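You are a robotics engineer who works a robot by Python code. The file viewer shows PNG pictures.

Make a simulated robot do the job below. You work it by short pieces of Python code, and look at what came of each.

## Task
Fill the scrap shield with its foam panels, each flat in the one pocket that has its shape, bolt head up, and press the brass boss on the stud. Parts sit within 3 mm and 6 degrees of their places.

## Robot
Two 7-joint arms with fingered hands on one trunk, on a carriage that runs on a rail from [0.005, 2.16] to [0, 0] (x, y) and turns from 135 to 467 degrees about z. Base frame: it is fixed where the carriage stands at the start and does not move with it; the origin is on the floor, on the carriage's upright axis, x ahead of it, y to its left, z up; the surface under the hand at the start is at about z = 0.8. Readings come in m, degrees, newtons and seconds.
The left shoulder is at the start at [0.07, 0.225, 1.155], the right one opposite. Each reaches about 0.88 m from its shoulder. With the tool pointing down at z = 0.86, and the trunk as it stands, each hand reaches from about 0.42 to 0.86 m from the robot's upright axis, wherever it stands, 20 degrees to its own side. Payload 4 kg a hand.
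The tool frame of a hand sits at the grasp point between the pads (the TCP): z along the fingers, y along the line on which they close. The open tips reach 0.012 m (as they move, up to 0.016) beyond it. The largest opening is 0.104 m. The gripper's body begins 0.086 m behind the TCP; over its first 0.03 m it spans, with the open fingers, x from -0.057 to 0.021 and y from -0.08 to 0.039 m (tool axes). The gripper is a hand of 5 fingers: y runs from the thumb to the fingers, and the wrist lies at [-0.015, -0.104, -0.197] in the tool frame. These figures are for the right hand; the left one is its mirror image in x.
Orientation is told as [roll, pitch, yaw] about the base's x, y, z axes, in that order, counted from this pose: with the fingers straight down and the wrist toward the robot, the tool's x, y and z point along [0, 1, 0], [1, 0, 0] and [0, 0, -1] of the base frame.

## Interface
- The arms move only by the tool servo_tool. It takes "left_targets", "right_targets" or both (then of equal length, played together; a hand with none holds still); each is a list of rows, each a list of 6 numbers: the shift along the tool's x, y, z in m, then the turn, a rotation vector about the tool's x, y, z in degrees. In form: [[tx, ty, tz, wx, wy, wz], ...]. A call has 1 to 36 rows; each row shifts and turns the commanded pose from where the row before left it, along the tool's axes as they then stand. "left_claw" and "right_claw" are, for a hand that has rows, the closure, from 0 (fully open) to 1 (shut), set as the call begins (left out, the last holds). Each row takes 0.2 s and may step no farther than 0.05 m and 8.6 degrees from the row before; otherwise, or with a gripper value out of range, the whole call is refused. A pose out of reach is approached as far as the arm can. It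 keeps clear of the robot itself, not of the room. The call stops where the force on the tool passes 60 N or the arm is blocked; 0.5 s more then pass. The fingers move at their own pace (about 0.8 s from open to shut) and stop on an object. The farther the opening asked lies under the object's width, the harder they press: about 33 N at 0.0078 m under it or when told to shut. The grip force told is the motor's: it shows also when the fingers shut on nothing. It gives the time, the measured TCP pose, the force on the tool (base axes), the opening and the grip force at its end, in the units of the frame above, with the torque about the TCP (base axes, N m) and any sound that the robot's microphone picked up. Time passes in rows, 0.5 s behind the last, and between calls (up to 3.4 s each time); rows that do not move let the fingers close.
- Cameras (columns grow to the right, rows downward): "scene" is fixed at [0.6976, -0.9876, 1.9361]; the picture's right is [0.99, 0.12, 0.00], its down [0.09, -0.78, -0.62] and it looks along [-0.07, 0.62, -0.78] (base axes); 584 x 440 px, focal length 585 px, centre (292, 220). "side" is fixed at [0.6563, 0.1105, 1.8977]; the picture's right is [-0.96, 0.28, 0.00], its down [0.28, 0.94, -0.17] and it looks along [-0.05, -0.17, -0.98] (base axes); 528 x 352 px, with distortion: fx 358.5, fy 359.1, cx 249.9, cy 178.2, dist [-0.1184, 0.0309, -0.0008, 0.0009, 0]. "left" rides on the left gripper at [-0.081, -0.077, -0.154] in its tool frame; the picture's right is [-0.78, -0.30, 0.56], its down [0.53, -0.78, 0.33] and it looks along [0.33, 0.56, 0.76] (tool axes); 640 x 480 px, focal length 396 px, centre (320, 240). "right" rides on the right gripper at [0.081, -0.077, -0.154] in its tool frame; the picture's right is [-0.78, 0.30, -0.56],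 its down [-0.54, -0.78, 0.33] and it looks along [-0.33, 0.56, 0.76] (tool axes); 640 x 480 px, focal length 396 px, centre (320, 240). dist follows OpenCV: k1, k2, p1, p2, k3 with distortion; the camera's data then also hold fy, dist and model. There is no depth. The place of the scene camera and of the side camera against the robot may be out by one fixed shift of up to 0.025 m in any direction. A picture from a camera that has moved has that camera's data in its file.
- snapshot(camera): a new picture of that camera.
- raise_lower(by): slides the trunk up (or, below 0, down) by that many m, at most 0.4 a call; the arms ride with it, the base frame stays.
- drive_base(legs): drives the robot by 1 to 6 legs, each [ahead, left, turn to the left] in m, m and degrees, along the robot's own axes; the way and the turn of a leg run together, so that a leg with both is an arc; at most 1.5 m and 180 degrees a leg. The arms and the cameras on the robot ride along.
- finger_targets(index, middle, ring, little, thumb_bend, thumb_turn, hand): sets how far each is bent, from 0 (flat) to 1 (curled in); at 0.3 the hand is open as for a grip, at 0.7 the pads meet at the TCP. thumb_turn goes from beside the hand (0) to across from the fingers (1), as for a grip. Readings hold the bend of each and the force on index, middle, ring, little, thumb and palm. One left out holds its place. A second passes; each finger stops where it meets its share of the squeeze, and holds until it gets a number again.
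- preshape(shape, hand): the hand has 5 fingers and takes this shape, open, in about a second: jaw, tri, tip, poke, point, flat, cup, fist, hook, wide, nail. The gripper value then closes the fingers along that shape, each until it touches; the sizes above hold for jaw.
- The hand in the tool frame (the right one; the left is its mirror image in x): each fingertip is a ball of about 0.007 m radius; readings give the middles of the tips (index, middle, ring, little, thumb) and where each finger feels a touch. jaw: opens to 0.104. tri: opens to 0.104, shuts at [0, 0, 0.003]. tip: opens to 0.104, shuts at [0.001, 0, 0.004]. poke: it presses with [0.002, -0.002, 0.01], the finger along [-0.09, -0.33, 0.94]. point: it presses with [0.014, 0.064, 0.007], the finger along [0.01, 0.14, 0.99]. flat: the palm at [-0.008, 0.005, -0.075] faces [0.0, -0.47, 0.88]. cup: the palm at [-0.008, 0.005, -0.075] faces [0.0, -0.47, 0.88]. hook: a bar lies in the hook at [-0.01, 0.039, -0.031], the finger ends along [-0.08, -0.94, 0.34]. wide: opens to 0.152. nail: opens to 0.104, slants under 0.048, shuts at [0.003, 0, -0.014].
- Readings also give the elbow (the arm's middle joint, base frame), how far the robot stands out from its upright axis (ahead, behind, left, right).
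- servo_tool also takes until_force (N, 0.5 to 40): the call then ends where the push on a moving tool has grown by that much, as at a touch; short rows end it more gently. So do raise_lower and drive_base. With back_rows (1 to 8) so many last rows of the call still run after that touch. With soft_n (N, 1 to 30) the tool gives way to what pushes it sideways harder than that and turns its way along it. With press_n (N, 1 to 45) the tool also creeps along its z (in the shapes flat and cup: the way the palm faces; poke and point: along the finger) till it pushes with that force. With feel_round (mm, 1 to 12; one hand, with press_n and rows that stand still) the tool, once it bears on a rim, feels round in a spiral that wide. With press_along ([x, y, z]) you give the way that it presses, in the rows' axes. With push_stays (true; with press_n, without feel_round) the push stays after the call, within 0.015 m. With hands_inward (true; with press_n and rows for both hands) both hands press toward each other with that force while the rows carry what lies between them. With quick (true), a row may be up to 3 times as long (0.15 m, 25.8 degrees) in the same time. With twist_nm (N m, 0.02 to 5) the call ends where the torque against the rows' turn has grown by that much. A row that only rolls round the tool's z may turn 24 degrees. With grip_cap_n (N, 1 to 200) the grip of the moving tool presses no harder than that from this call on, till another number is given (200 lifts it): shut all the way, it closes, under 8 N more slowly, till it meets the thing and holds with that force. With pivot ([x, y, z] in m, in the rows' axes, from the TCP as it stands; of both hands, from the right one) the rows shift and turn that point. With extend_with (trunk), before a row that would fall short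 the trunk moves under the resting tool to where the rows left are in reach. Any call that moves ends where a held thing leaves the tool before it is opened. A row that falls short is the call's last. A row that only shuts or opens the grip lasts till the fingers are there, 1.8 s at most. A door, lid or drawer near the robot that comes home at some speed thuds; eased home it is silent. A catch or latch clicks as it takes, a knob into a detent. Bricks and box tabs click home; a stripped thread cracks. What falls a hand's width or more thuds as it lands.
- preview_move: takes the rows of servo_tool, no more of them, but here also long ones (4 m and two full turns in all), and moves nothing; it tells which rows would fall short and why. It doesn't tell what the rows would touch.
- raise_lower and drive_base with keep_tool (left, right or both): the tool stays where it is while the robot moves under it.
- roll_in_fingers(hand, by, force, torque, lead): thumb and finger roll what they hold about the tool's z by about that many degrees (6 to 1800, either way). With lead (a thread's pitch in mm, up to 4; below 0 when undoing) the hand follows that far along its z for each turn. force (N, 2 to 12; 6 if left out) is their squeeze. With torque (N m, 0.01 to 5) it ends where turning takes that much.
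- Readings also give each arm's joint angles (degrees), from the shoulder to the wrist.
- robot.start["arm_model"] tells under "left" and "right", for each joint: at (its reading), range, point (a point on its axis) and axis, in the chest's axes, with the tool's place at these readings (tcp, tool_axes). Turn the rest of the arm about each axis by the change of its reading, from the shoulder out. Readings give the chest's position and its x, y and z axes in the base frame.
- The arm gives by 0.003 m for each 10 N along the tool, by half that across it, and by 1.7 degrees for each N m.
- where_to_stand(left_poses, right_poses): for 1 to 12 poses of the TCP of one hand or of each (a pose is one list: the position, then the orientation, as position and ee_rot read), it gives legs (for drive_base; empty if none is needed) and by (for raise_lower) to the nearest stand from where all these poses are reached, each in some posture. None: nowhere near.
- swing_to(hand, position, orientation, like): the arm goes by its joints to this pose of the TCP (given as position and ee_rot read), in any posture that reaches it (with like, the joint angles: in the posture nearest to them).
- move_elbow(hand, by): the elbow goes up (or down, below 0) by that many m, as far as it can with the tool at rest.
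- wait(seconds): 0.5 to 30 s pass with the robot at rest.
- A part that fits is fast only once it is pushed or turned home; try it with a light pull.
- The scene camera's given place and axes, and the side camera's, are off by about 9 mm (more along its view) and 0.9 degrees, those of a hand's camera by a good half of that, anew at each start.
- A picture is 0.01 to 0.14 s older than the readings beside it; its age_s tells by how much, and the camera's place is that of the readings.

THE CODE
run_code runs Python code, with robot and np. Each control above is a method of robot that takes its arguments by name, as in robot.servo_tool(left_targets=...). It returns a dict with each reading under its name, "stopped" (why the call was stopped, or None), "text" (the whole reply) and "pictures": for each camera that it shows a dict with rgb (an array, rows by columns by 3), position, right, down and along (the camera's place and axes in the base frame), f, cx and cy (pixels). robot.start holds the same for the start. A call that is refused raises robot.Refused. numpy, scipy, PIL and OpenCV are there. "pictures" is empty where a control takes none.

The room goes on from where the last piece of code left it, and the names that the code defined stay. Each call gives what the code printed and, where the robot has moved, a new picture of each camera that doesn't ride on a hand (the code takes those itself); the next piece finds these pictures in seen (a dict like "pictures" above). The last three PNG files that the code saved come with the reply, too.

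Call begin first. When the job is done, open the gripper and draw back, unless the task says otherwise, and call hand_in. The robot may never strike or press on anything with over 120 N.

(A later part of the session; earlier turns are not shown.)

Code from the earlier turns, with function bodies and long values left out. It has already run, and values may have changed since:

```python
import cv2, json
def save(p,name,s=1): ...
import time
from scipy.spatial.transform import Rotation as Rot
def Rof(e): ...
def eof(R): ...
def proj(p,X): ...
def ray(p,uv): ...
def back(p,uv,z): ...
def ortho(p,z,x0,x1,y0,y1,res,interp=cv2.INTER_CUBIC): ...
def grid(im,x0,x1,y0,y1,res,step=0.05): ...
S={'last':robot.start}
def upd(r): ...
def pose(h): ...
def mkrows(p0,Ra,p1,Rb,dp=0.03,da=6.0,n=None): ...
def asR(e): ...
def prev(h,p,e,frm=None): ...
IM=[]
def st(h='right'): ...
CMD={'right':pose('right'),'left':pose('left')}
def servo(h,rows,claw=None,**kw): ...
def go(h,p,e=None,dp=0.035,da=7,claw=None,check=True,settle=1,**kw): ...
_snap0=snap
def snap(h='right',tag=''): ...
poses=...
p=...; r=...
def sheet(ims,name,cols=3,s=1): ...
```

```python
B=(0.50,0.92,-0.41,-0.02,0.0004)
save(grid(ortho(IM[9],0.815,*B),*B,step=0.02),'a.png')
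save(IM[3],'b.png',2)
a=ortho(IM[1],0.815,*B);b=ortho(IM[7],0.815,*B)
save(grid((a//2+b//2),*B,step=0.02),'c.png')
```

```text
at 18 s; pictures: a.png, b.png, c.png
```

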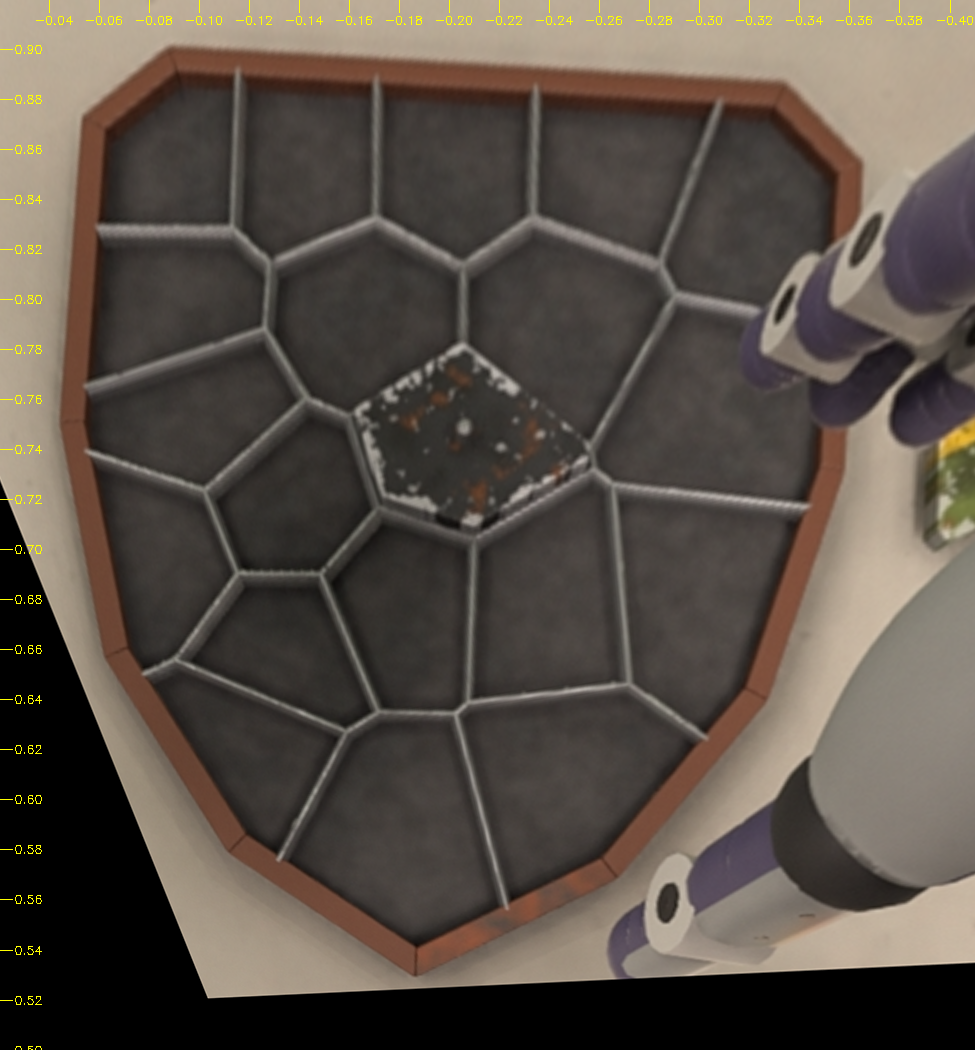

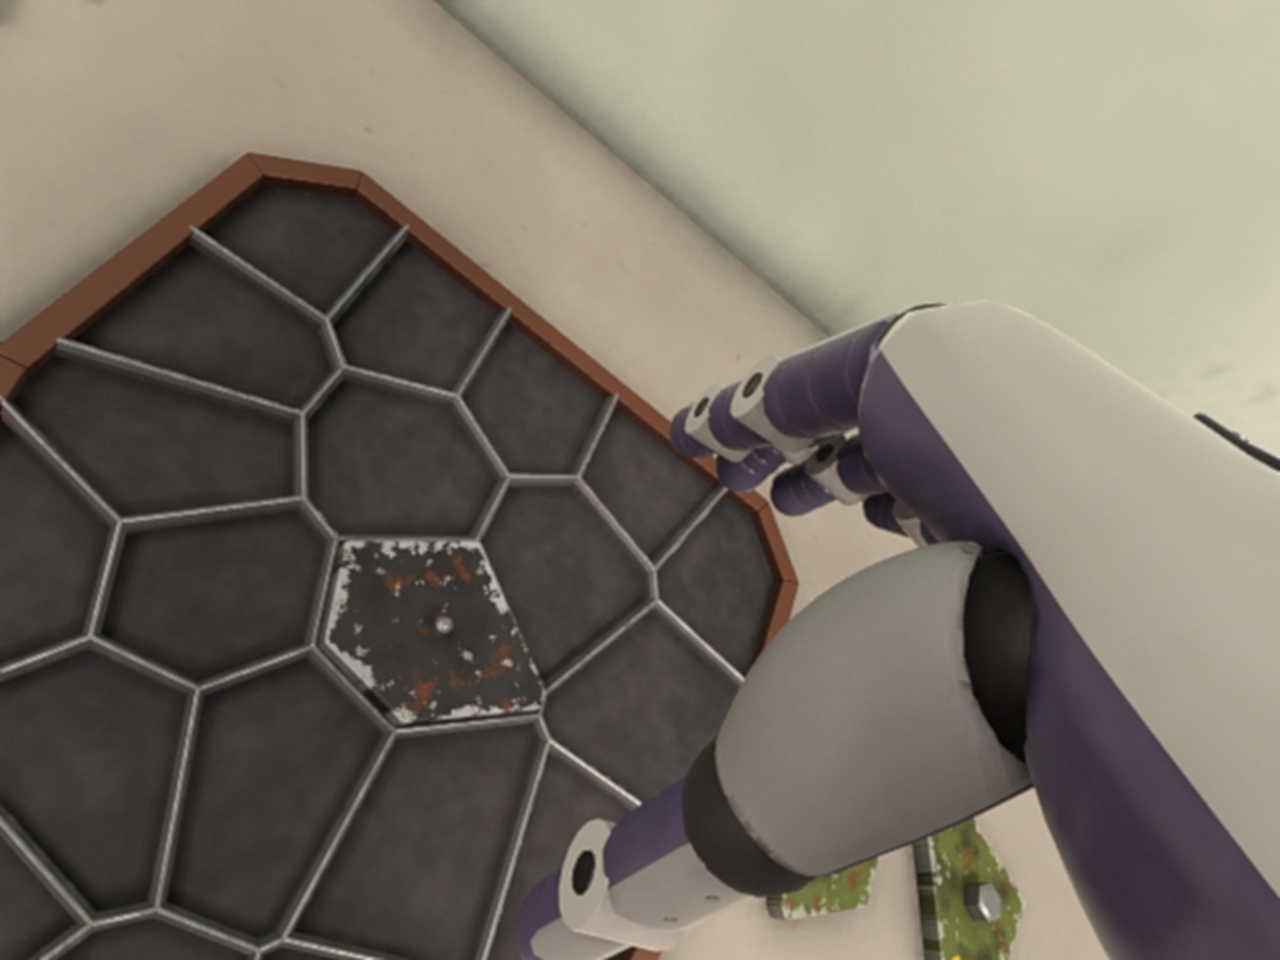

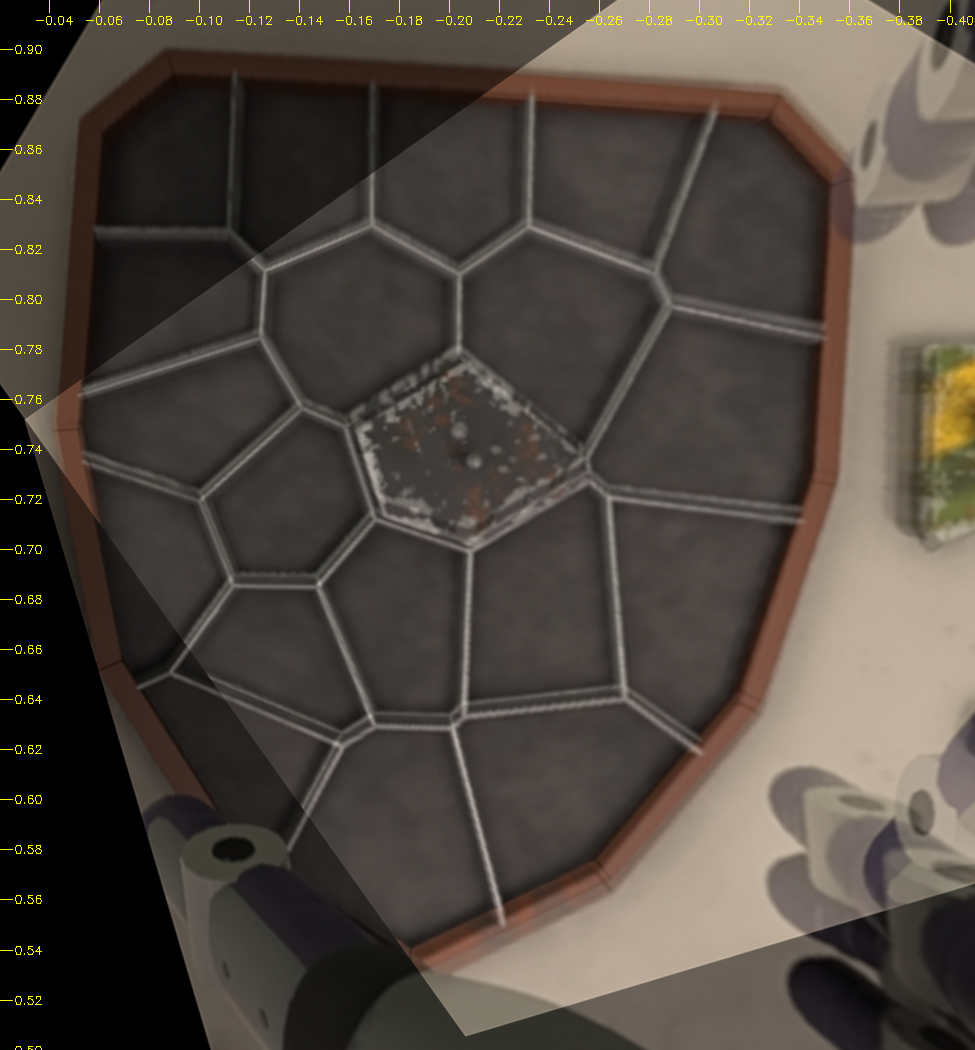

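```python
r=upd(robot.preshape(shape='tip',hand='right')); print([l for l in r['text'].split('\n') if l.startswith('right')])
go('right',[0.66,-0.25,0.865],[0,0,0],settle=2); p=snap('right','cal2'); st(); save(p,'a.png',2)
go('right',[0.60,-0.35,0.93],[0,0,0]);
go('right',[0.56,-0.52,0.87],[0,0,0],settle=2); p=snap('right','pan'); st(); save(p,'b.png',2)
```

```text
['right_position: [0.5798, -0.2785, 0.9292]', 'right_ee_rot: [0.1, 0.0, -0.2]', 'right_ft_force: [0.2, 0.3, -0.1]', 'right_torque: [0.01, -0.01, -0.01]', 'right_opening: 0.1035', 'right_grip_force: 0.1', 'right_shape: tip', 'right_bend: [0.3, 0.92, 0.94, 0.93, 0.3, 0.97]', 'right_finger forces: [0.1, 0.0, 0.1, 0.1, 0.1, 0.0]', 'right_fingertips: [[0.0002, 0.0575, 0.0031], [-0.0084, -0.004, -0.0463], [-0.0249, -0.0073, -0.053], [-0.0353, -0.0091, -0.057], [0.0004, -0.0592, 0.0013]]', 'right_joint angles: [95.7, 61.9, -102.1, 109.9, -120.9, 59.6, -121.5]', 'right_elbow: [0.2474, -0.5148, 1.1651]']
t 20.4 right [0.6599, -0.2478, 0.8644] [0.1, 0.0, -0.1] F [-0.3, 0.5, -0.3] open 0.1041 grip 0.0 J [88.9, 47.0, -104.4, 90.0, -122.9, 50.8, -121.3]
t 23.6 right [0.5572, -0.5204, 0.8663] [0.1, 0.0, -0.1] F [0.7, 0.8, 0.0] open 0.1041 grip 0.1 J [87.3, 80.5, -103.0, 88.2, -97.5, 37.8, -167.6]
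at 24 s; pictures: scene, side, a.png, b.png
```

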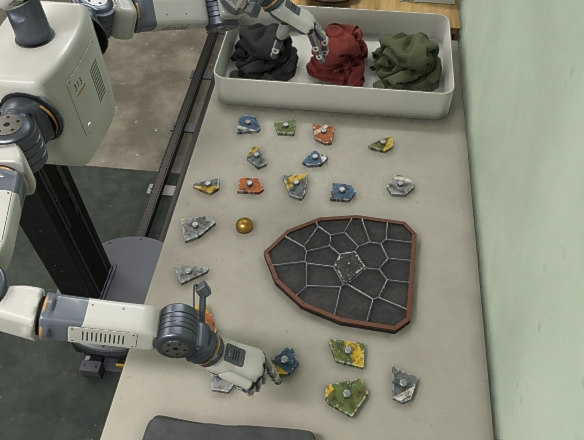

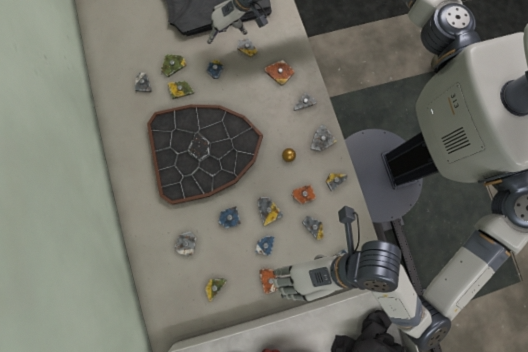

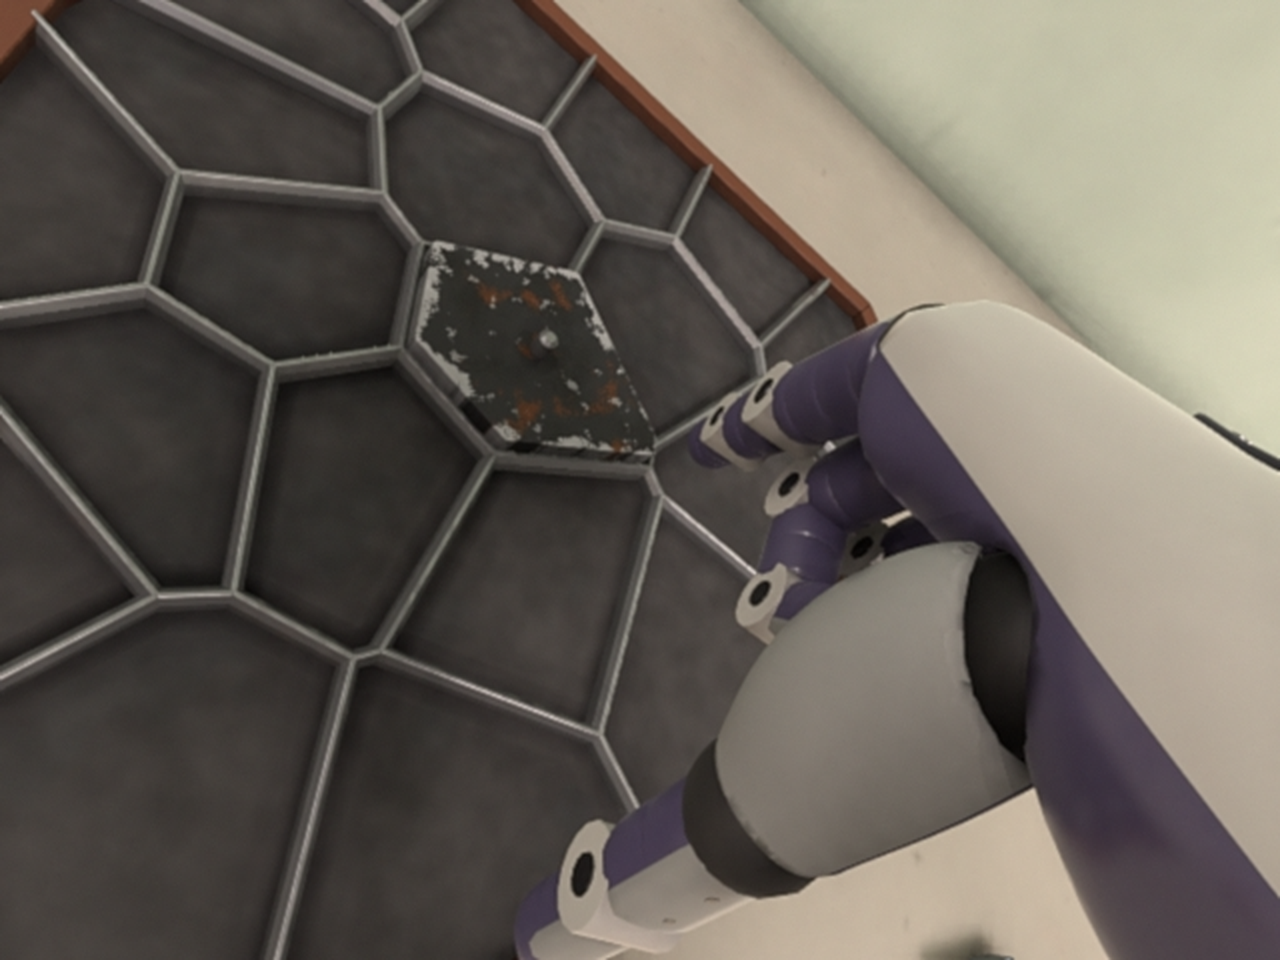

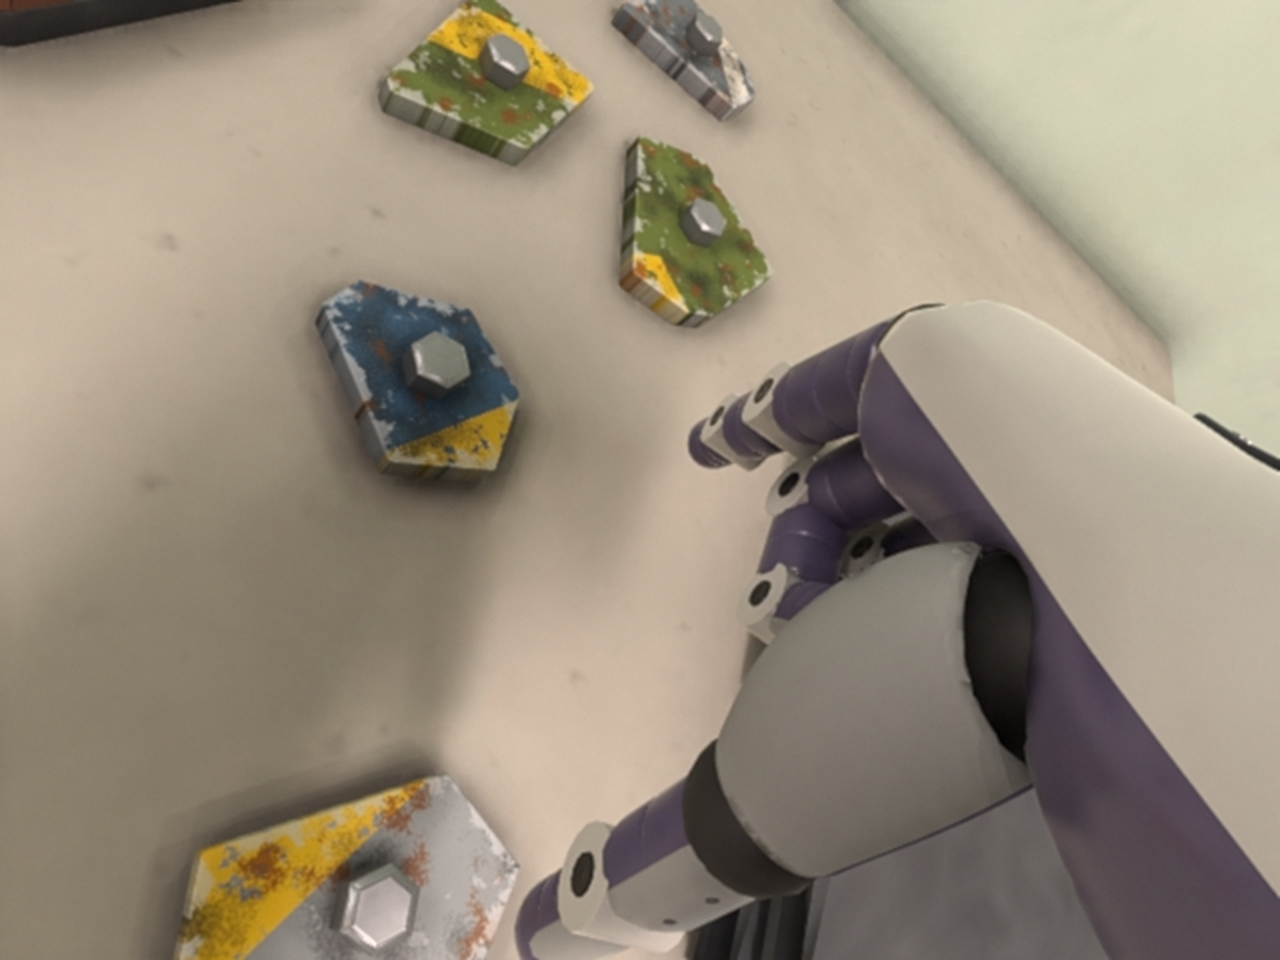

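```python
from scipy.optimize import least_squares
from scipy.ndimage import map_coordinates, gaussian_filter
Vpx=dict(A=(235,230),B=(272,263),C=(376,220),D=(463,263),E=(535,218),F=(661,261),G=(676,294),H=(266,328),I=(306,400),J=(350,417),K=(463,343),L=(592,452),M=(593,472),N=(613,486),O=(474,539),P=(381,509),Q=(205,490),R=(238,573),S=(321,573),T=(178,661),U=(346,732),V=(378,712),W=(456,712),X=(468,702),Y=(629,684),
a=(238,70),b=(377,78),c=(536,87),d=(720,100),e=(830,325),f=(809,507),g=(707,738),h=(507,908),i=(279,860),j=(143,673),k=(86,452),l=(85,386),m=(97,229))
VN=list(Vpx); V0=np.array([[0.92-(Vpx[k][1]+.5)*0.0004,-0.02-(Vpx[k][0]+.5)*0.0004] for k in VN])
EDG='Aa Am AB BC Cb CD DE Ec EF Fd FG Ge GL BH Hl HI IJ DK IQ Qk QR RS SP JP PO OM MN Nf NY Yg YX XO XW Wh WV VS VU Ui UT Tj TR'.split()
EI=np.array([[VN.index(e[0]),VN.index(e[1])] for e in EDG])
# hand masks (True = blocked)
def polymask(pts):
    m=np.zeros((480,640),np.uint8); cv2.fillPoly(m,[np.array(pts,np.int32)],1); return m>0
MJ=polymask([(250,480),(255,440),(285,402),(340,368),(355,320),(385,290),(375,250),(328,225),(330,200),(380,172),(445,148),(500,143),(640,205),(640,480)])
def camR(p): return np.stack([p['right'],p['down'],p['along']],1)
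def orthonorm(R): u,_,vt=np.linalg.svd(R); return u@vt
def withpose(p,pos,R):
    q=dict(p); q['position']=pos; q['right'],q['down'],q['along']=R[:,0],R[:,1],R[:,2]; return q
def gray(p):
    if 'g' not in p: p['g']=gaussian_filter(p['rgb'].astype(np.float32).mean(2),0.5)
    return p['g']
def ridge_obs(p,V,zw,w=0.004,mask=None,step=0.005,edges=None,minc=18):
    g=gray(p); out=[]
    for ei,(i,j) in enumerate(EI):
        if edges is not None and ei not in edges: continue
        a,b=V[i],V[j]; L=np.linalg.norm(b-a); t=(b-a)/L; n=np.array([-t[1],t[0]])
        m1=0.005; m2=0.008 if VN[j].islower() else 0.005
        if L<m1+m2+0.001: continue
        ss=np.linspace(m1,L-m2,max(1,int((L-m1-m2)/step)+1))
        ds=np.arange(-w-0.003,w+0.003+1e-9,0.0001)
        P=a+ss[:,None,None,None]*t+ds[None,:,None,None]*n+np.array([-0.0015,0,0.0015])[None,None,:,None]*t
        P=np.concatenate([P,np.full(P.shape[:-1]+(1,),zw)],-1)
        uv=proj(p,P)
        for k in range(len(ss)):
            u=uv[k]
            if u[...,0].min()<2 or u[...,0].max()>637 or u[...,1].min()<2 or u[...,1].max()>477: continue
            if mask is not None and mask[u[...,1].round().astype(int),u[...,0].round().astype(int)].any(): continue
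            pr_=map_coordinates(g,[u[...,1],u[...,0]],order=3,prefilter=False).mean(1)
            m=30+np.argmax(pr_[30:-30])
            if m in(30,len(pr_)-31): continue
            if pr_[m]-max(pr_[:m].min(),pr_[m:].min())<minc: continue
            out.append((ei,*u[m,1]))
    return np.array(out).reshape(-1,3)
def line_res(pos,R,f,obs,V,zw):
    ei=obs[:,0].astype(int)
    A=np.c_[V[EI[ei,0]],np.full(len(ei),zw)]-pos; B_=np.c_[V[EI[ei,1]],np.full(len(ei),zw)]-pos
    n=np.cross(A,B_)@R
    d=np.c_[(obs[:,1]-320)/f,(obs[:,2]-240)/f,np.ones(len(ei))]
    return (n*d).sum(1)/np.hypot(n[:,0],n[:,1])*f
def perturb(pos,R,x): return pos+R@x[:3]*1e-3, R@Rot.from_rotvec(x[3:6],degrees=True).as_matrix()
cal=[IM[i] for i in range(13)]
def BA(cal,V,zw,he,dx,w):
    obs=[]
    for p,d in zip(cal,dx):
        pos,R=perturb(*perturb(p['position'],orthonorm(camR(p)),he),d)
        obs.append(ridge_obs(withpose(p,pos,R),V,zw,w,MJ))
    nV=len(V)
    def res(x):
        he=x[:6];zw=x[6]*1e-3;Vv=x[7:7+2*nV].reshape(-1,2)*1e-3;dx=x[7+2*nV:].reshape(-1,6); out=[]
        for p,d,o in zip(cal,dx,obs):
            pos,R=perturb(*perturb(p['position'],orthonorm(camR(p)),he),d)
            r=line_res(pos,R,396.2,o,Vv,zw)/0.5
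            out.append(np.sign(r)*np.sqrt(2*np.log1p(r*r/2))*0.5)
            out.append(d/np.array([.7,.7,.7,.1,.1,.1]))
        out.append(he/np.array([5,5,5,.6,.6,.6])); out.append(((Vv-V)/0.01).ravel())
        return np.concatenate(out)
    s=least_squares(res,np.r_[he,zw*1e3,V.ravel()*1e3,dx.ravel()],max_nfev=25)
    x=s.x; J=s.jac; sd=np.sqrt(np.diag(np.linalg.inv(J.T@J)))
    return x[7:7+2*nV].reshape(-1,2)*1e-3,x[6]*1e-3,x[:6],x[7+2*nV:].reshape(-1,6),obs,sd[:7]
V=V0.copy();zw=0.815;he=np.zeros(6);dx=np.zeros((len(cal),6))
for w in (0.007,0.003,0.002):
    V,zw,he,dx,obs,sd=BA(cal,V,zw,he,dx,w)
    rs=[line_res(*perturb(*perturb(p['position'],orthonorm(camR(p)),he),d),396.2,o,V,zw) for p,d,o in zip(cal,dx,obs)]
    print(zw,he.round(2),sd.round(2),[(len(r),round(1.48*np.median(abs(r)),2)) for r in rs])
print(dx.round(2))
```

```text
0.8200368110026756 [-1.74  2.88  7.92  0.77 -0.14  0.05] [1.23 0.89 1.61 0.13 0.09 0.16 1.87] [(288, np.float64(0.1)), (291, np.float64(0.08)), (238, np.float64(0.09)), (226, np.float64(0.14)), (216, np.float64(0.15)), (275, np.float64(0.12)), (261, np.float64(0.12)), (264, np.float64(0.12)), (299, np.float64(0.09)), (297, np.float64(0.12)), (213, np.float64(0.16)), (272, np.float64(0.16)), (212, np.float64(0.2))]
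0.8200509516019159 [-1.84  2.95  8.01  0.78 -0.15  0.02] [1.23 0.89 1.61 0.13 0.09 0.16 1.86] [(283, np.float64(0.09)), (290, np.float64(0.1)), (238, np.float64(0.06)), (214, np.float64(0.15)), (216, np.float64(0.18)), (266, np.float64(0.11)), (253, np.float64(0.12)), (266, np.float64(0.14)), (290, np.float64(0.05)), (295, np.float64(0.12)), (215, np.float64(0.16)), (265, np.float64(0.16)), (215, np.float64(0.22))]
0.8200912188198355 [-1.83  2.94  8.    0.78 -0.15  0.02] [1.23 0.89 1.61 0.13 0.09 0.16 1.86] [(284, np.float64(0.12)), (288, np.float64(0.09)), (239, np.float64(0.04)), (218, np.float64(0.16)), (215, np.float64(0.18)), (269, np.float64(0.1)), (249, np.float64(0.14)), (266, np.float64(0.14)), (292, np.float64(0.02)), (293, np.float64(0.13)), (215, np.float64(0.16)), (265, np.float64(0.15)), (216, np.float64(0.21))]
[[ 0.53  0.46  0.22 -0.07  0.08 -0.06]
 [ 0.34  0.31 -0.57  0.    0.03  0.04]
 [-0.48 -0.4  -0.53  0.05 -0.08  0.03]
 [ 0.43 -0.28  0.58  0.01  0.04 -0.04]
 [-0.43 -0.19  0.17 -0.02 -0.08  0.04]
 [ 0.06 -0.33 -0.02  0.03  0.01  0.01]
 [ 0.06  0.24  0.37 -0.05  0.02  0.  ]
 [-0.4  -0.08  0.02  0.01 -0.06  0.03]
 [ 0.29  0.33  0.15 -0.05  0.04 -0.02]
 [-0.44  0.7  -0.34 -0.04 -0.09  0.03]
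 [-0.32 -0.44  0.27  0.06 -0.   -0.01]
 [ 0.13  0.41 -0.62  0.05  0.05 -0.01]
 [ 0.19 -0.69  0.45  0.05  0.03 -0.04]]
at 24 s; pictures: none, as the robot has not moved
```

```python
HE={'right':he.copy(),'left':np.zeros(6)}; ZW=zw; VV=V.copy()
AM=robot.start['arm_model']
def rodr(a,t):
    K=np.array([[0,-a[2],a[1]],[a[2],0,-a[0]],[-a[1],a[0],0]]); return np.eye(3)+np.sin(t)*K+(1-np.cos(t))*K@K
KM={h:dict(at=np.array(m['at']),rng=np.array(m['range']),pt=np.array(m['point']),ax=np.array(m['axis'])/np.linalg.norm(m['axis'],axis=1)[:,None],tcp=np.array(m['tcp']),R=orthonorm(np.array(m['tool_axes']).T)) for h,m in AM.items()}
def fk(h,q,full=False):
    m=KM[h]; R=np.eye(3);t=np.zeros(3); P=[];A=[]
    for i in range(7):
        P.append(R@m['pt'][i]+t);A.append(R@m['ax'][i])
        Ri=rodr(m['ax'][i],np.radians(q[i]-m['at'][i])); t=t+R@(m['pt'][i]-Ri@m['pt'][i]); R=R@Ri
    p=R@m['tcp']+t; Rt=R@m['R']
    return (p,Rt,np.array(P),np.array(A)) if full else (p,Rt)
for p in IM[1:]:
    a,Ra=fk('right',p['joints']); c,Rc=p['chest']; a=c+Rc.T@a
    print((1000*(a-p['tcp'])).round(1),Rot.from_matrix(Ra.T@p['Rt']).as_rotvec(degrees=True).round(2))
def ik(h,p,R,q0,margin=6,iters=60):
    m=KM[h]; q=np.array(q0,float); lo=m['rng'][:,0]+margin; hi=m['rng'][:,1]-margin; q=np.clip(q,lo,hi)
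    for it in range(iters):
        a,Ra,P,A=fk(h,q,True)
        e=np.r_[p-a,0.3*Rot.from_matrix(R@Ra.T).as_rotvec()]
        if np.linalg.norm(e)<3e-4: return q,True
        J=np.vstack([np.cross(A,a-P).T,0.3*A.T]); fr=np.ones(7)
        for k in range(3):
            Jf=J*fr; dq=np.degrees(Jf.T@np.linalg.solve(Jf@Jf.T+4e-4*np.eye(6),e))
            bad=((q<=lo+1e-6)&(dq<0))|((q>=hi-1e-6)&(dq>0))
            if not bad.any(): break
            fr[bad]=0
        s=abs(dq).max(); dq=dq*min(1,15/max(s,1e-9)); q=np.clip(q+dq,lo,hi)
        if s<0.01: break
    return q,False
def Rz(d): return Rot.from_euler('z',d,degrees=True).as_matrix()
def tochest(p,R,head,cz): return Rz(-head)@(np.array(p,float)-[0,0,cz]),Rz(-head)@R
QN={'right':[80,45,-70,90,-122,70,-125],'left':[68.9,35.9,-35.4,100,49.4,-80,42]}
def yawrange(h,p,head,cz,pitch=0):
    ok=[]
    for yaw in range(-180,180,10):
        a,b=tochest(p,Rz(yaw)@Rof([0,pitch,0]),head,cz)
        if np.linalg.norm(a+b@np.array([-0.015 if h=='right' else .015,-0.104,-0.197])-KM[h]['pt'][1])>0.70: continue
        for q0 in (QN[h],[60,30,-60,60,-120,90,-40],[90,60,-100,90,-90,50,-160],[60,30,-40,90,50,-80,40],[60,30,-40,90,60,-70,-60],[60,30,-40,90,60,-70,130]):
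            q,s=ik(h,a,b,q0,iters=40)
            if s: ok.append((yaw,'A' if q[5]>0 else 'B')); break
    return ' '.join('%d%s'%o for o in ok)
t0=time.time()
for head in (0,30):
  for p_ in ([0.85,-0.1,0.84],[0.72,-0.2,0.84],[0.58,-0.2,0.84],[0.35,-0.13,0.83]):
    print(head,p_,yawrange('right',p_,head,1.155))
print(time.time()-t0)
```

```text
[-1.4  0.6  0.2] [-0.03  0.06  0.  ]
[-0.5  0.1 -0.3] [-0.05  0.06 -0.04]
[-0.1  0.1  0.8] [0.07 0.08 0.13]
[-1.2 -0.2  0.6] [-0.07  0.1   0.01]
[ 0.2 -0.5 -1.1] [-0.12 -0.02  0.05]
[-0.2 -0.3 -0.7] [-0.03  0.02 -0.18]
[ 0.2 -0.4  0.6] [ 0.05 -0.02  0.15]
[-1.3 -0.6 -0.9] [-0.06 -0.05 -0.19]
[-1.  -0.2 -0.4] [ 0.01  0.15 -0.04]
[-1.2  0.5 -0. ] [ 0.03 -0.01  0.03]
[-0.9  0.5  0.8] [ 0.02  0.01 -0.  ]
[-1.2 -0.2 -1.1] [-0.04  0.04 -0.05]
[0.3 0.4 0.1] [ 0.02 -0.06 -0.06]
0 [0.85, -0.1, 0.84] 
0 [0.72, -0.2, 0.84] -90A -80A -70A -60A -50A -40A -30A -20A -10A 0A 10A 20A 30B 40B 50B 60B 70A
0 [0.58, -0.2, 0.84] -180A -170A -160A -150A -140A -130A -120A -110A -100A -90A -80A -70A -60A -50A -40A -30A -20A -10A 0A 10A 20A 30A 40A 50B 60B 70A 80A 90A 100A 110A 120A 130A 140A 150A 160A 170A
0 [0.35, -0.13, 0.83] -180A -170A -160A -150A -140A -130A -120A -110A -100A -90A -80A -70A -60A -50A -40A 70A 80A 90A 100A 110A 120A 130A 140A 150A 160A 170A
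30 [0.85, -0.1, 0.84] -70A -60A -50A -40A -30A -20A -10A 0A 10A 20A 30B 40B 50B 60B
30 [0.72, -0.2, 0.84] -170A -160A -150A -140A -130A -120A -110A -100A -90A -80A -70A -60A -50A -40A -30A -20A -10A 0A 10A 20A 30B 40B 50B 60B 70B 80B 90B 100A 110A 120A 130A 140A
30 [0.58, -0.2, 0.84] -180A -170A -160A -150A -140A -130A -120A -110A -100A -90A -80A -70A -60A -50A -40A -30A -20A -10A 0A 10A 20A 30A 40A 50B 60B 70B 80B 90B 100A 110A 120A 130A 140A 150A 160A 170A
30 [0.35, -0.13, 0.83] -180A -170A -160A -150A -140A -130A -120A 120A 130A 140A 150A 160A 170A
9.545781373977661
at 24 s; pictures: none, as the robot has not moved
```

```python
def cam(p):
    "picture with calibrated mount"
    pos,R=perturb(p['position'],orthonorm(camR(p)),HE[p['hand']]); return withpose(p,pos,R)
ids=[]
for p_,e_ in [([0.56,-0.52,0.93],[0,0,0]),([0.68,-0.50,0.93],[0,0,-15]),([0.72,-0.46,0.95],[0,0,-25]),([0.60,-0.48,0.93],[0,0,-30]),([0.48,-0.50,0.93],[0,0,-30]),([0.42,-0.42,0.93],[0,15,-30]),([0.40,-0.30,0.95],[0,20,-30]),([0.42,-0.16,0.95],[0,25,-20]),([0.46,-0.05,0.95],[0,25,0])]:
    r=go('right',p_,e_,settle=2)
    if r is None: continue
    p=snap('right','sv'); ids.append(p['id']); st()
print(ids); sheet([IM[i] for i in ids],'a.png',3,0.8)
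```

```text
t 24.6 right [0.5577, -0.5197, 0.9271] [0.1, 0.0, -0.2] F [-0.1, -0.6, 0.1] open 0.1041 grip 0.0 J [92.0, 82.2, -98.0, 90.3, -96.4, 47.5, -168.8]
t 26.3 right [0.6786, -0.4991, 0.9286] [0.0, 0.0, -15.1] F [0.2, 0.4, 0.8] open 0.1041 grip 0.1 J [93.5, 60.0, -101.7, 68.3, -103.1, 49.2, -149.4]
t 27.4 right [0.7181, -0.4599, 0.9489] [0.1, 0.0, -25.1] F [0.0, -0.8, -0.4] open 0.1041 grip 0.2 J [95.1, 50.2, -102.2, 62.7, -109.0, 56.0, -133.8]
t 28.8 right [0.5993, -0.4784, 0.9268] [0.2, -0.2, -30.0] F [0.4, -0.6, -0.1] open 0.1041 grip 0.1 J [96.2, 71.2, -103.8, 93.6, -121.4, 61.2, -117.0]
t 30.2 right [0.4775, -0.4985, 0.9285] [0.2, -0.2, -30.0] F [-0.4, 0.3, 0.0] open 0.1041 grip 0.1 J [96.0, 92.1, -101.2, 115.2, -124.7, 64.6, -118.1]
t 31.5 right [0.4175, -0.4191, 0.9284] [0.0, 14.9, -30.2] F [0.3, 0.3, 0.4] open 0.1041 grip 0.1 J [95.8, 90.3, -97.6, 123.5, -111.0, 78.9, -114.4]
t 33.0 right [0.3984, -0.2987, 0.9492] [0.1, 20.0, -30.2] F [0.6, 0.9, 0.6] open 0.1041 grip 0.1 J [95.5, 76.1, -92.8, 132.3, -104.4, 89.8, -93.7]
t 34.6 right [0.4178, -0.1583, 0.9505] [-0.1, 25.1, -20.2] F [0.4, -0.6, -0.4] open 0.1041 grip 0.0 J [97.2, 50.1, -94.0, 125.6, -97.3, 89.8, -84.4]
t 36.2 right [0.4591, -0.0471, 0.9491] [-0.4, 25.1, -0.2] F [-0.3, 0.1, 0.0] open 0.1041 grip 0.0 J [95.1, 29.4, -92.4, 110.1, -97.6, 86.9, -98.8]
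[14, 15, 16, 17, 18, 19, 20, 21, 22]
at 36 s; pictures: scene, side, a.png
```

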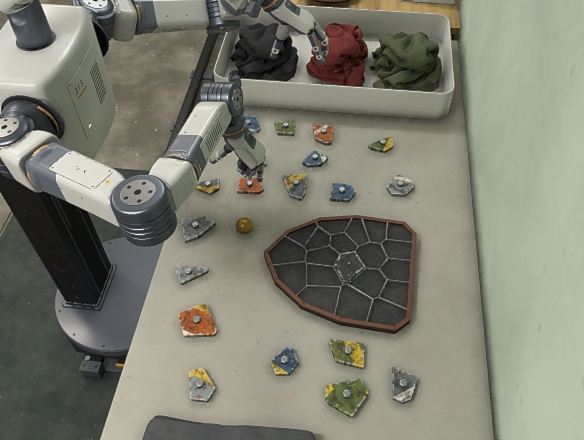

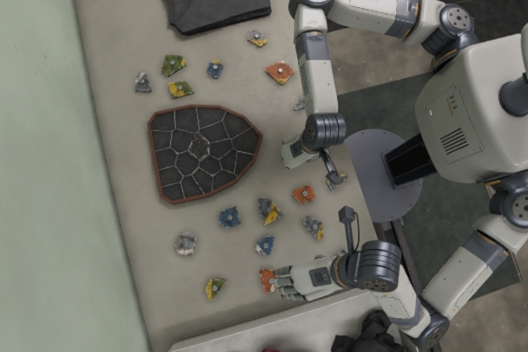

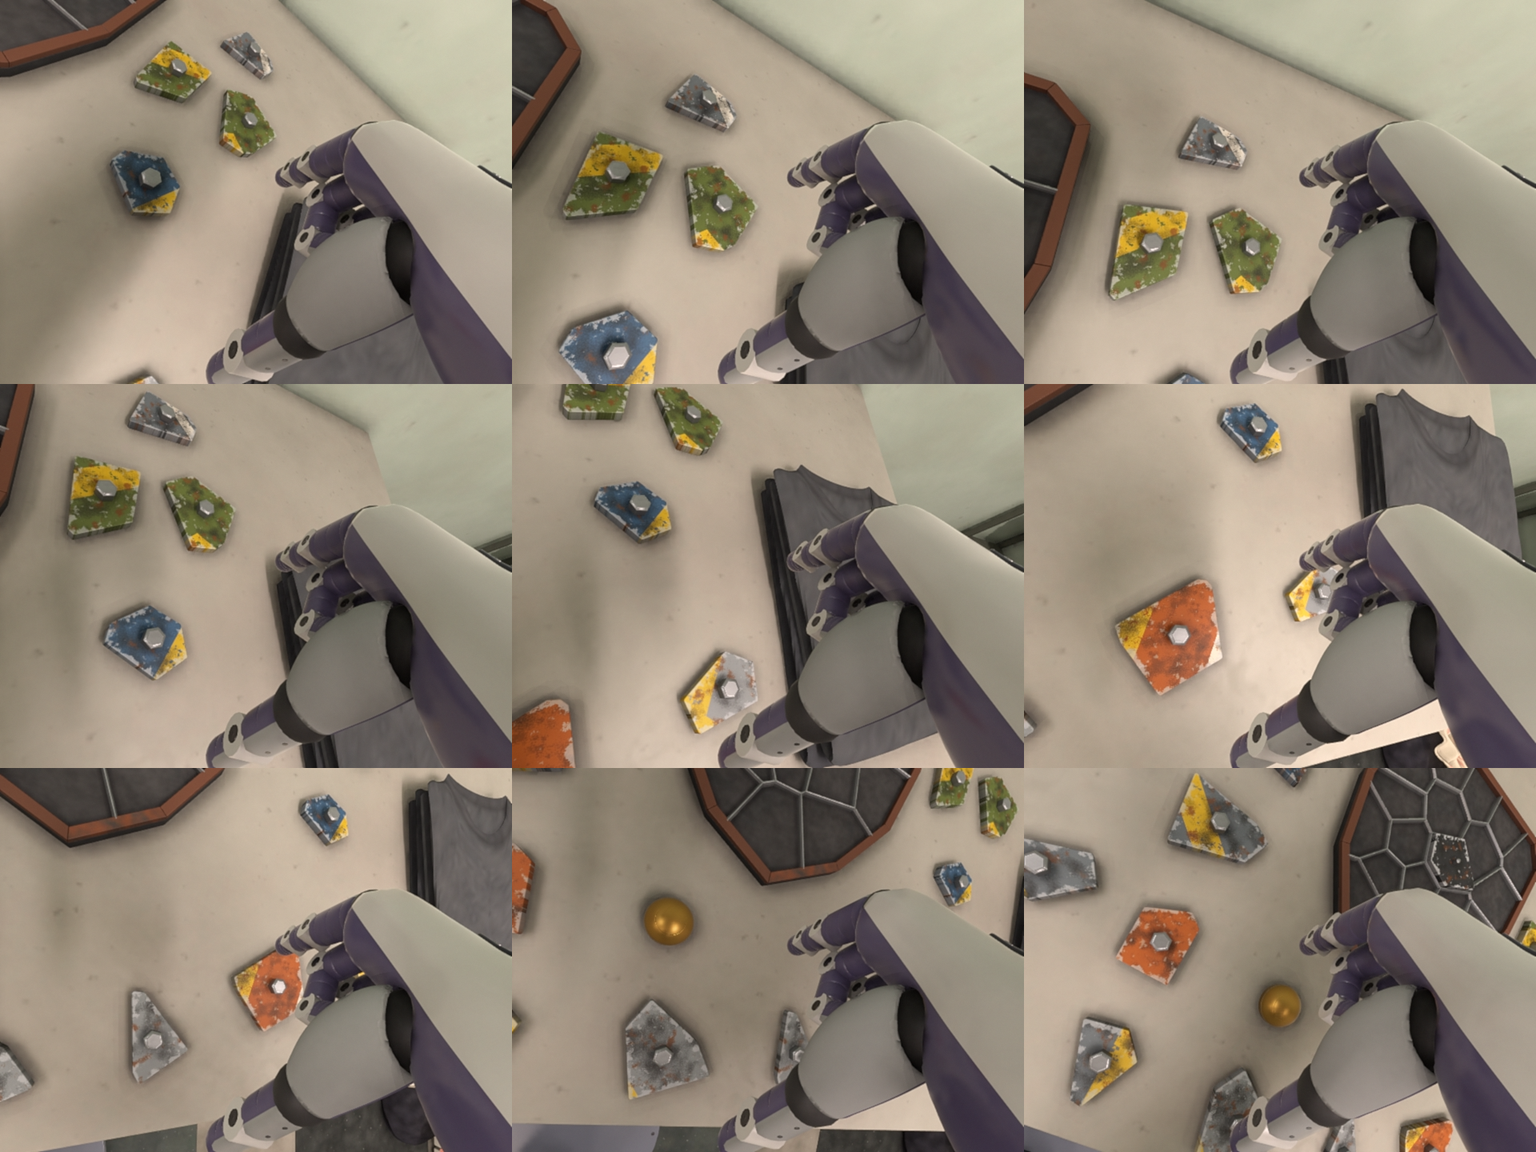

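```python
B=(0.34,0.68,-0.60,-0.34,0.001)
ims=[]
for nm,p in [('start',robot.start['pictures']['scene']),('start side',robot.start['pictures']['side'])]+[(str(i),cam(IM[i])) for i in (5,7,13,14,17,18,19,20)]+[('now',seen['scene']),('now side',seen['side'])]:
    im=grid(ortho(p,0.812,*B),*B); cv2.putText(im,nm,(100,330),0,0.7,(255,0,0),2); ims.append(im)
sheet(ims,'a.png',6,1)
```

```text
at 36 s; pictures: a.png
```

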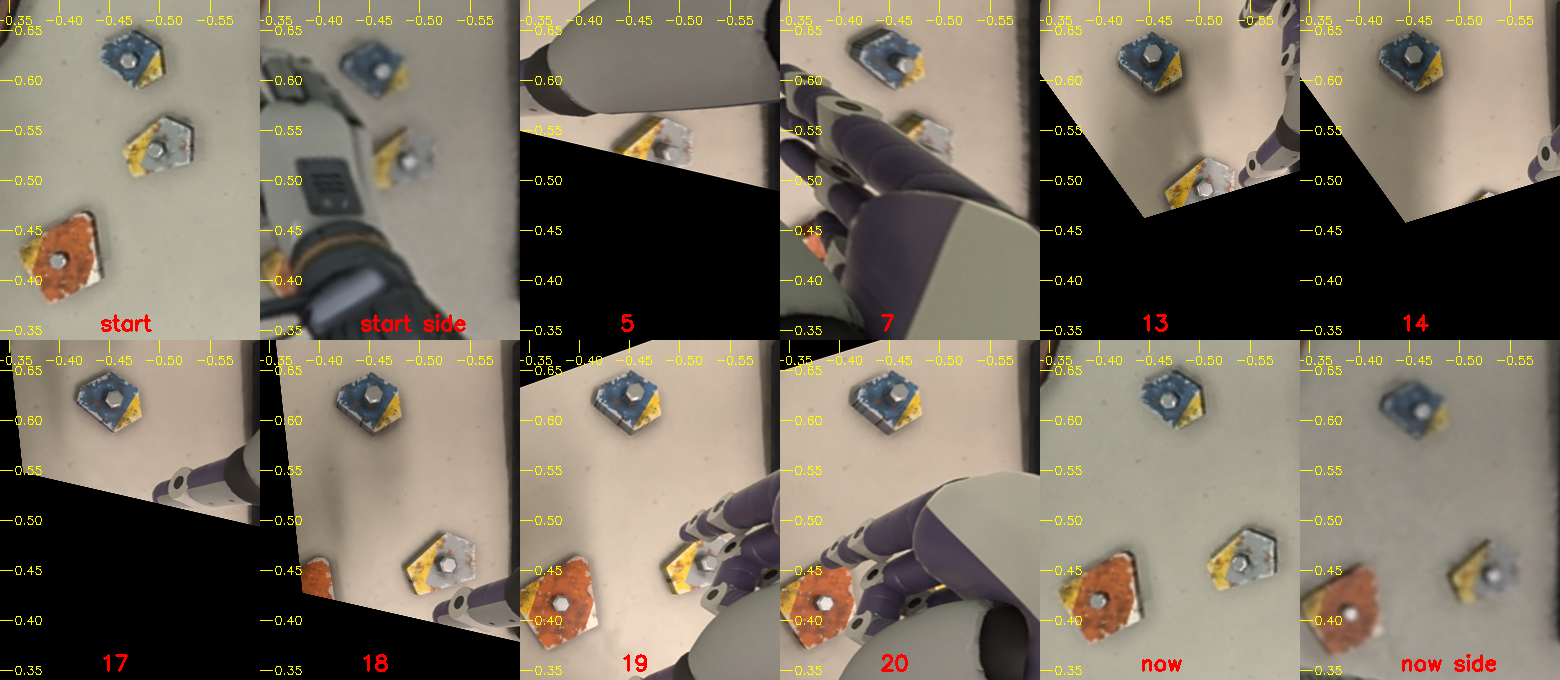

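```python
go('left',[0.52,0.36,1.20],[0,0,0]); st('left')
go('right',[0.52,-0.22,1.02],[0,0,-10]); st()
def resync():
    for h in CMD: CMD[h]=pose(h)
def heading(): return S['last']['robot x, y, heading'][2]
def turn_to(hd,**kw):
    r=upd(robot.drive_base(legs=[[0,0,float(hd-heading())]],**kw)); resync()
    print('base',r['robot x, y, heading'],r['chest position'],r['stopped']); return r
r=turn_to(40); print(r['text'])
```

```text
t 38.1 left [0.521, 0.3574, 1.1972] [-0.1, 0.0, 0.0] F [0.4, 0.2, -0.3] open 0.1037 grip 0.0 J [88.9, 60.7, -41.8, 101.4, 74.8, -106.4, 30.9]
t 40.0 right [0.5166, -0.2175, 1.0196] [0.1, 0.0, -9.9] F [0.7, 0.2, 0.5] open 0.1041 grip 0.0 J [102.8, 57.2, -92.2, 123.5, -115.4, 84.5, -102.8]
base [-0.0036, -0.001, 41.0] [-0.0002, -0.0001, 1.1507] None
time: 42.5
left_position: [0.1599, 0.6116, 1.1995]
left_ee_rot: [0.0, 0.0, 40.8]
left_ft_force: [0.2, 0.5, -0.2]
left_torque: [0.02, 0.01, -0.02]
left_opening: 0.1037
left_grip_force: 0.0
left_shape: jaw
left_bend: [0.3, 0.3, 0.3, 0.3, 0.3, 0.97]
left_finger forces: [0.0, 0.0, 0.1, 0.0, 0.1, 0.0]
left_fingertips: [[-0.0058, 0.0577, 0.0033], [0.0115, 0.0584, 0.0045], [0.028, 0.0597, -0.0001], [0.0423, 0.0571, -0.0193], [0.0007, -0.0582, 0.0023]]
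left_joint angles: [88.8, 60.7, -41.8, 101.3, 74.8, -106.4, 30.8]
left_elbow: [-0.1475, 0.5528, 1.1613]
right_position: [0.534, 0.1729, 1.0178]
right_ee_rot: [0.1, 0.2, 30.8]
right_ft_force: [0.9, -0.3, 0.6]
right_torque: [0.0, 0.01, 0.01]
right_opening: 0.1041
right_grip_force: 0.1
right_shape: tip
right_bend: [0.3, 0.93, 0.95, 0.96, 0.3, 0.97]
right_finger forces: [0.1, 0.0, 0.0, 0.1, 0.1, 0.0]
right_fingertips: [[-0.0003, 0.0581, 0.0016], [-0.0089, -0.004, -0.0469], [-0.0253, -0.0066, -0.0549], [-0.0368, -0.0085, -0.0614], [0.0003, -0.06, 0.0017]]
right_joint angles: [102.8, 57.1, -92.3, 123.5, -115.4, 84.5, -102.8]
right_elbow: [0.5263, -0.2067, 1.1945]
trunk travel left (down, up): [-0.646, 0.294]
robot x, y, heading: [-0.0036, -0.001, 41.0]
stands out: [1.656, 0.239, 1.88, 0.564]
chest position: [-0.0002, -0.0001, 1.1507]
chest axes: [[0.7566, 0.6538, 0.0], [-0.6538, 0.7566, 0.0005], [0.0003, -0.0003, 1.0]]
at 42 s; pictures: scene, side
```

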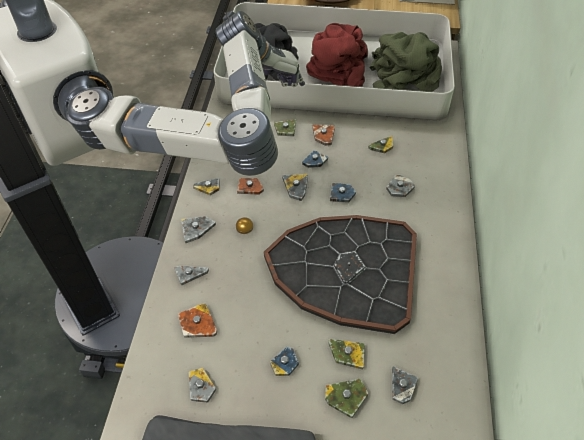

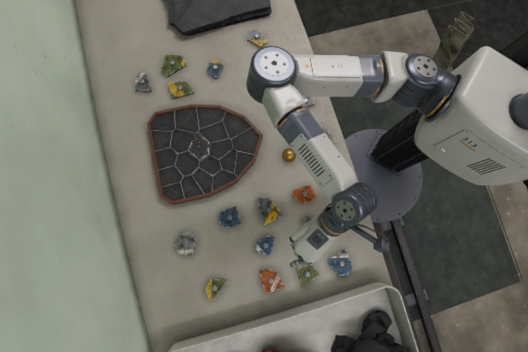

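```python
ids=[]
for p_,e_ in [([0.50,0.19,0.96],[0,15,20]),([0.60,0.18,0.95],[0,5,10]),([0.77,0.17,0.95],[0,5,10]),([0.80,0.02,0.95],[0,5,10]),([0.68,0.02,0.95],[0,5,10]),([0.54,0.06,0.95],[0,15,20]),([0.72,-0.22,0.97],[0,0,10]),([0.80,-0.2,0.93],[0,0,0])]:
    r=go('right',p_,e_,settle=2)
    if r is None: continue
    p=snap('right','sv'); ids.append(p['id']); st()
print(ids); sheet([IM[i] for i in ids],'a.png',3,0.8)
```

```text
t 43.8 right [0.4983, 0.19, 0.9605] [-0.1, 15.0, 19.8] F [-0.1, -0.5, 0.7] open 0.1041 grip 0.1 J [97.0, 48.4, -93.5, 116.0, -107.1, 89.0, -91.5]
t 45.1 right [0.6005, 0.1823, 0.9519] [0.0, 5.0, 10.3] F [0.5, -0.1, -0.2] open 0.1041 grip 0.1 J [95.6, 51.6, -95.9, 108.0, -119.2, 86.2, -91.4]
t 46.6 right [0.7674, 0.1725, 0.9516] [0.0, 5.0, 10.3] F [0.1, 0.2, 0.3] open 0.1041 grip 0.0 J [95.4, 47.3, -97.1, 73.3, -113.3, 71.3, -118.7]
t 48.4 right [0.7996, 0.0227, 0.949] [0.0, 5.0, 10.3] F [0.0, -0.4, 0.0] open 0.1041 grip 0.1 J [94.0, 67.1, -95.6, 80.8, -112.0, 66.2, -130.4]
t 49.9 right [0.6788, 0.0226, 0.9527] [-0.1, 4.9, 10.3] F [0.6, -0.5, -0.9] open 0.1041 grip 0.0 J [94.4, 77.0, -94.6, 109.8, -118.5, 75.7, -112.8]
t 51.6 right [0.5398, 0.059, 0.9505] [-0.1, 15.1, 20.0] F [-0.2, 0.5, -0.6] open 0.1041 grip 0.1 J [95.7, 73.7, -93.9, 126.2, -108.8, 84.2, -105.8]
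t 54.2 right [0.7198, -0.2207, 0.9706] [-0.2, -0.2, 10.1] F [0.2, -0.1, -0.8] open 0.1041 grip 0.1 J [97.0, 107.6, -91.6, 103.8, -108.9, 62.8, -149.4]
t 55.4 right [0.8001, -0.2007, 0.9327] [0.1, -0.2, -0.2] F [0.7, 0.1, -0.7] open 0.1041 grip 0.1 J [90.9, 93.3, -95.0, 87.4, -114.3, 56.6, -136.8]
[23, 24, 25, 26, 27, 28, 29, 30]
at 55 s; pictures: scene, side, a.png
```

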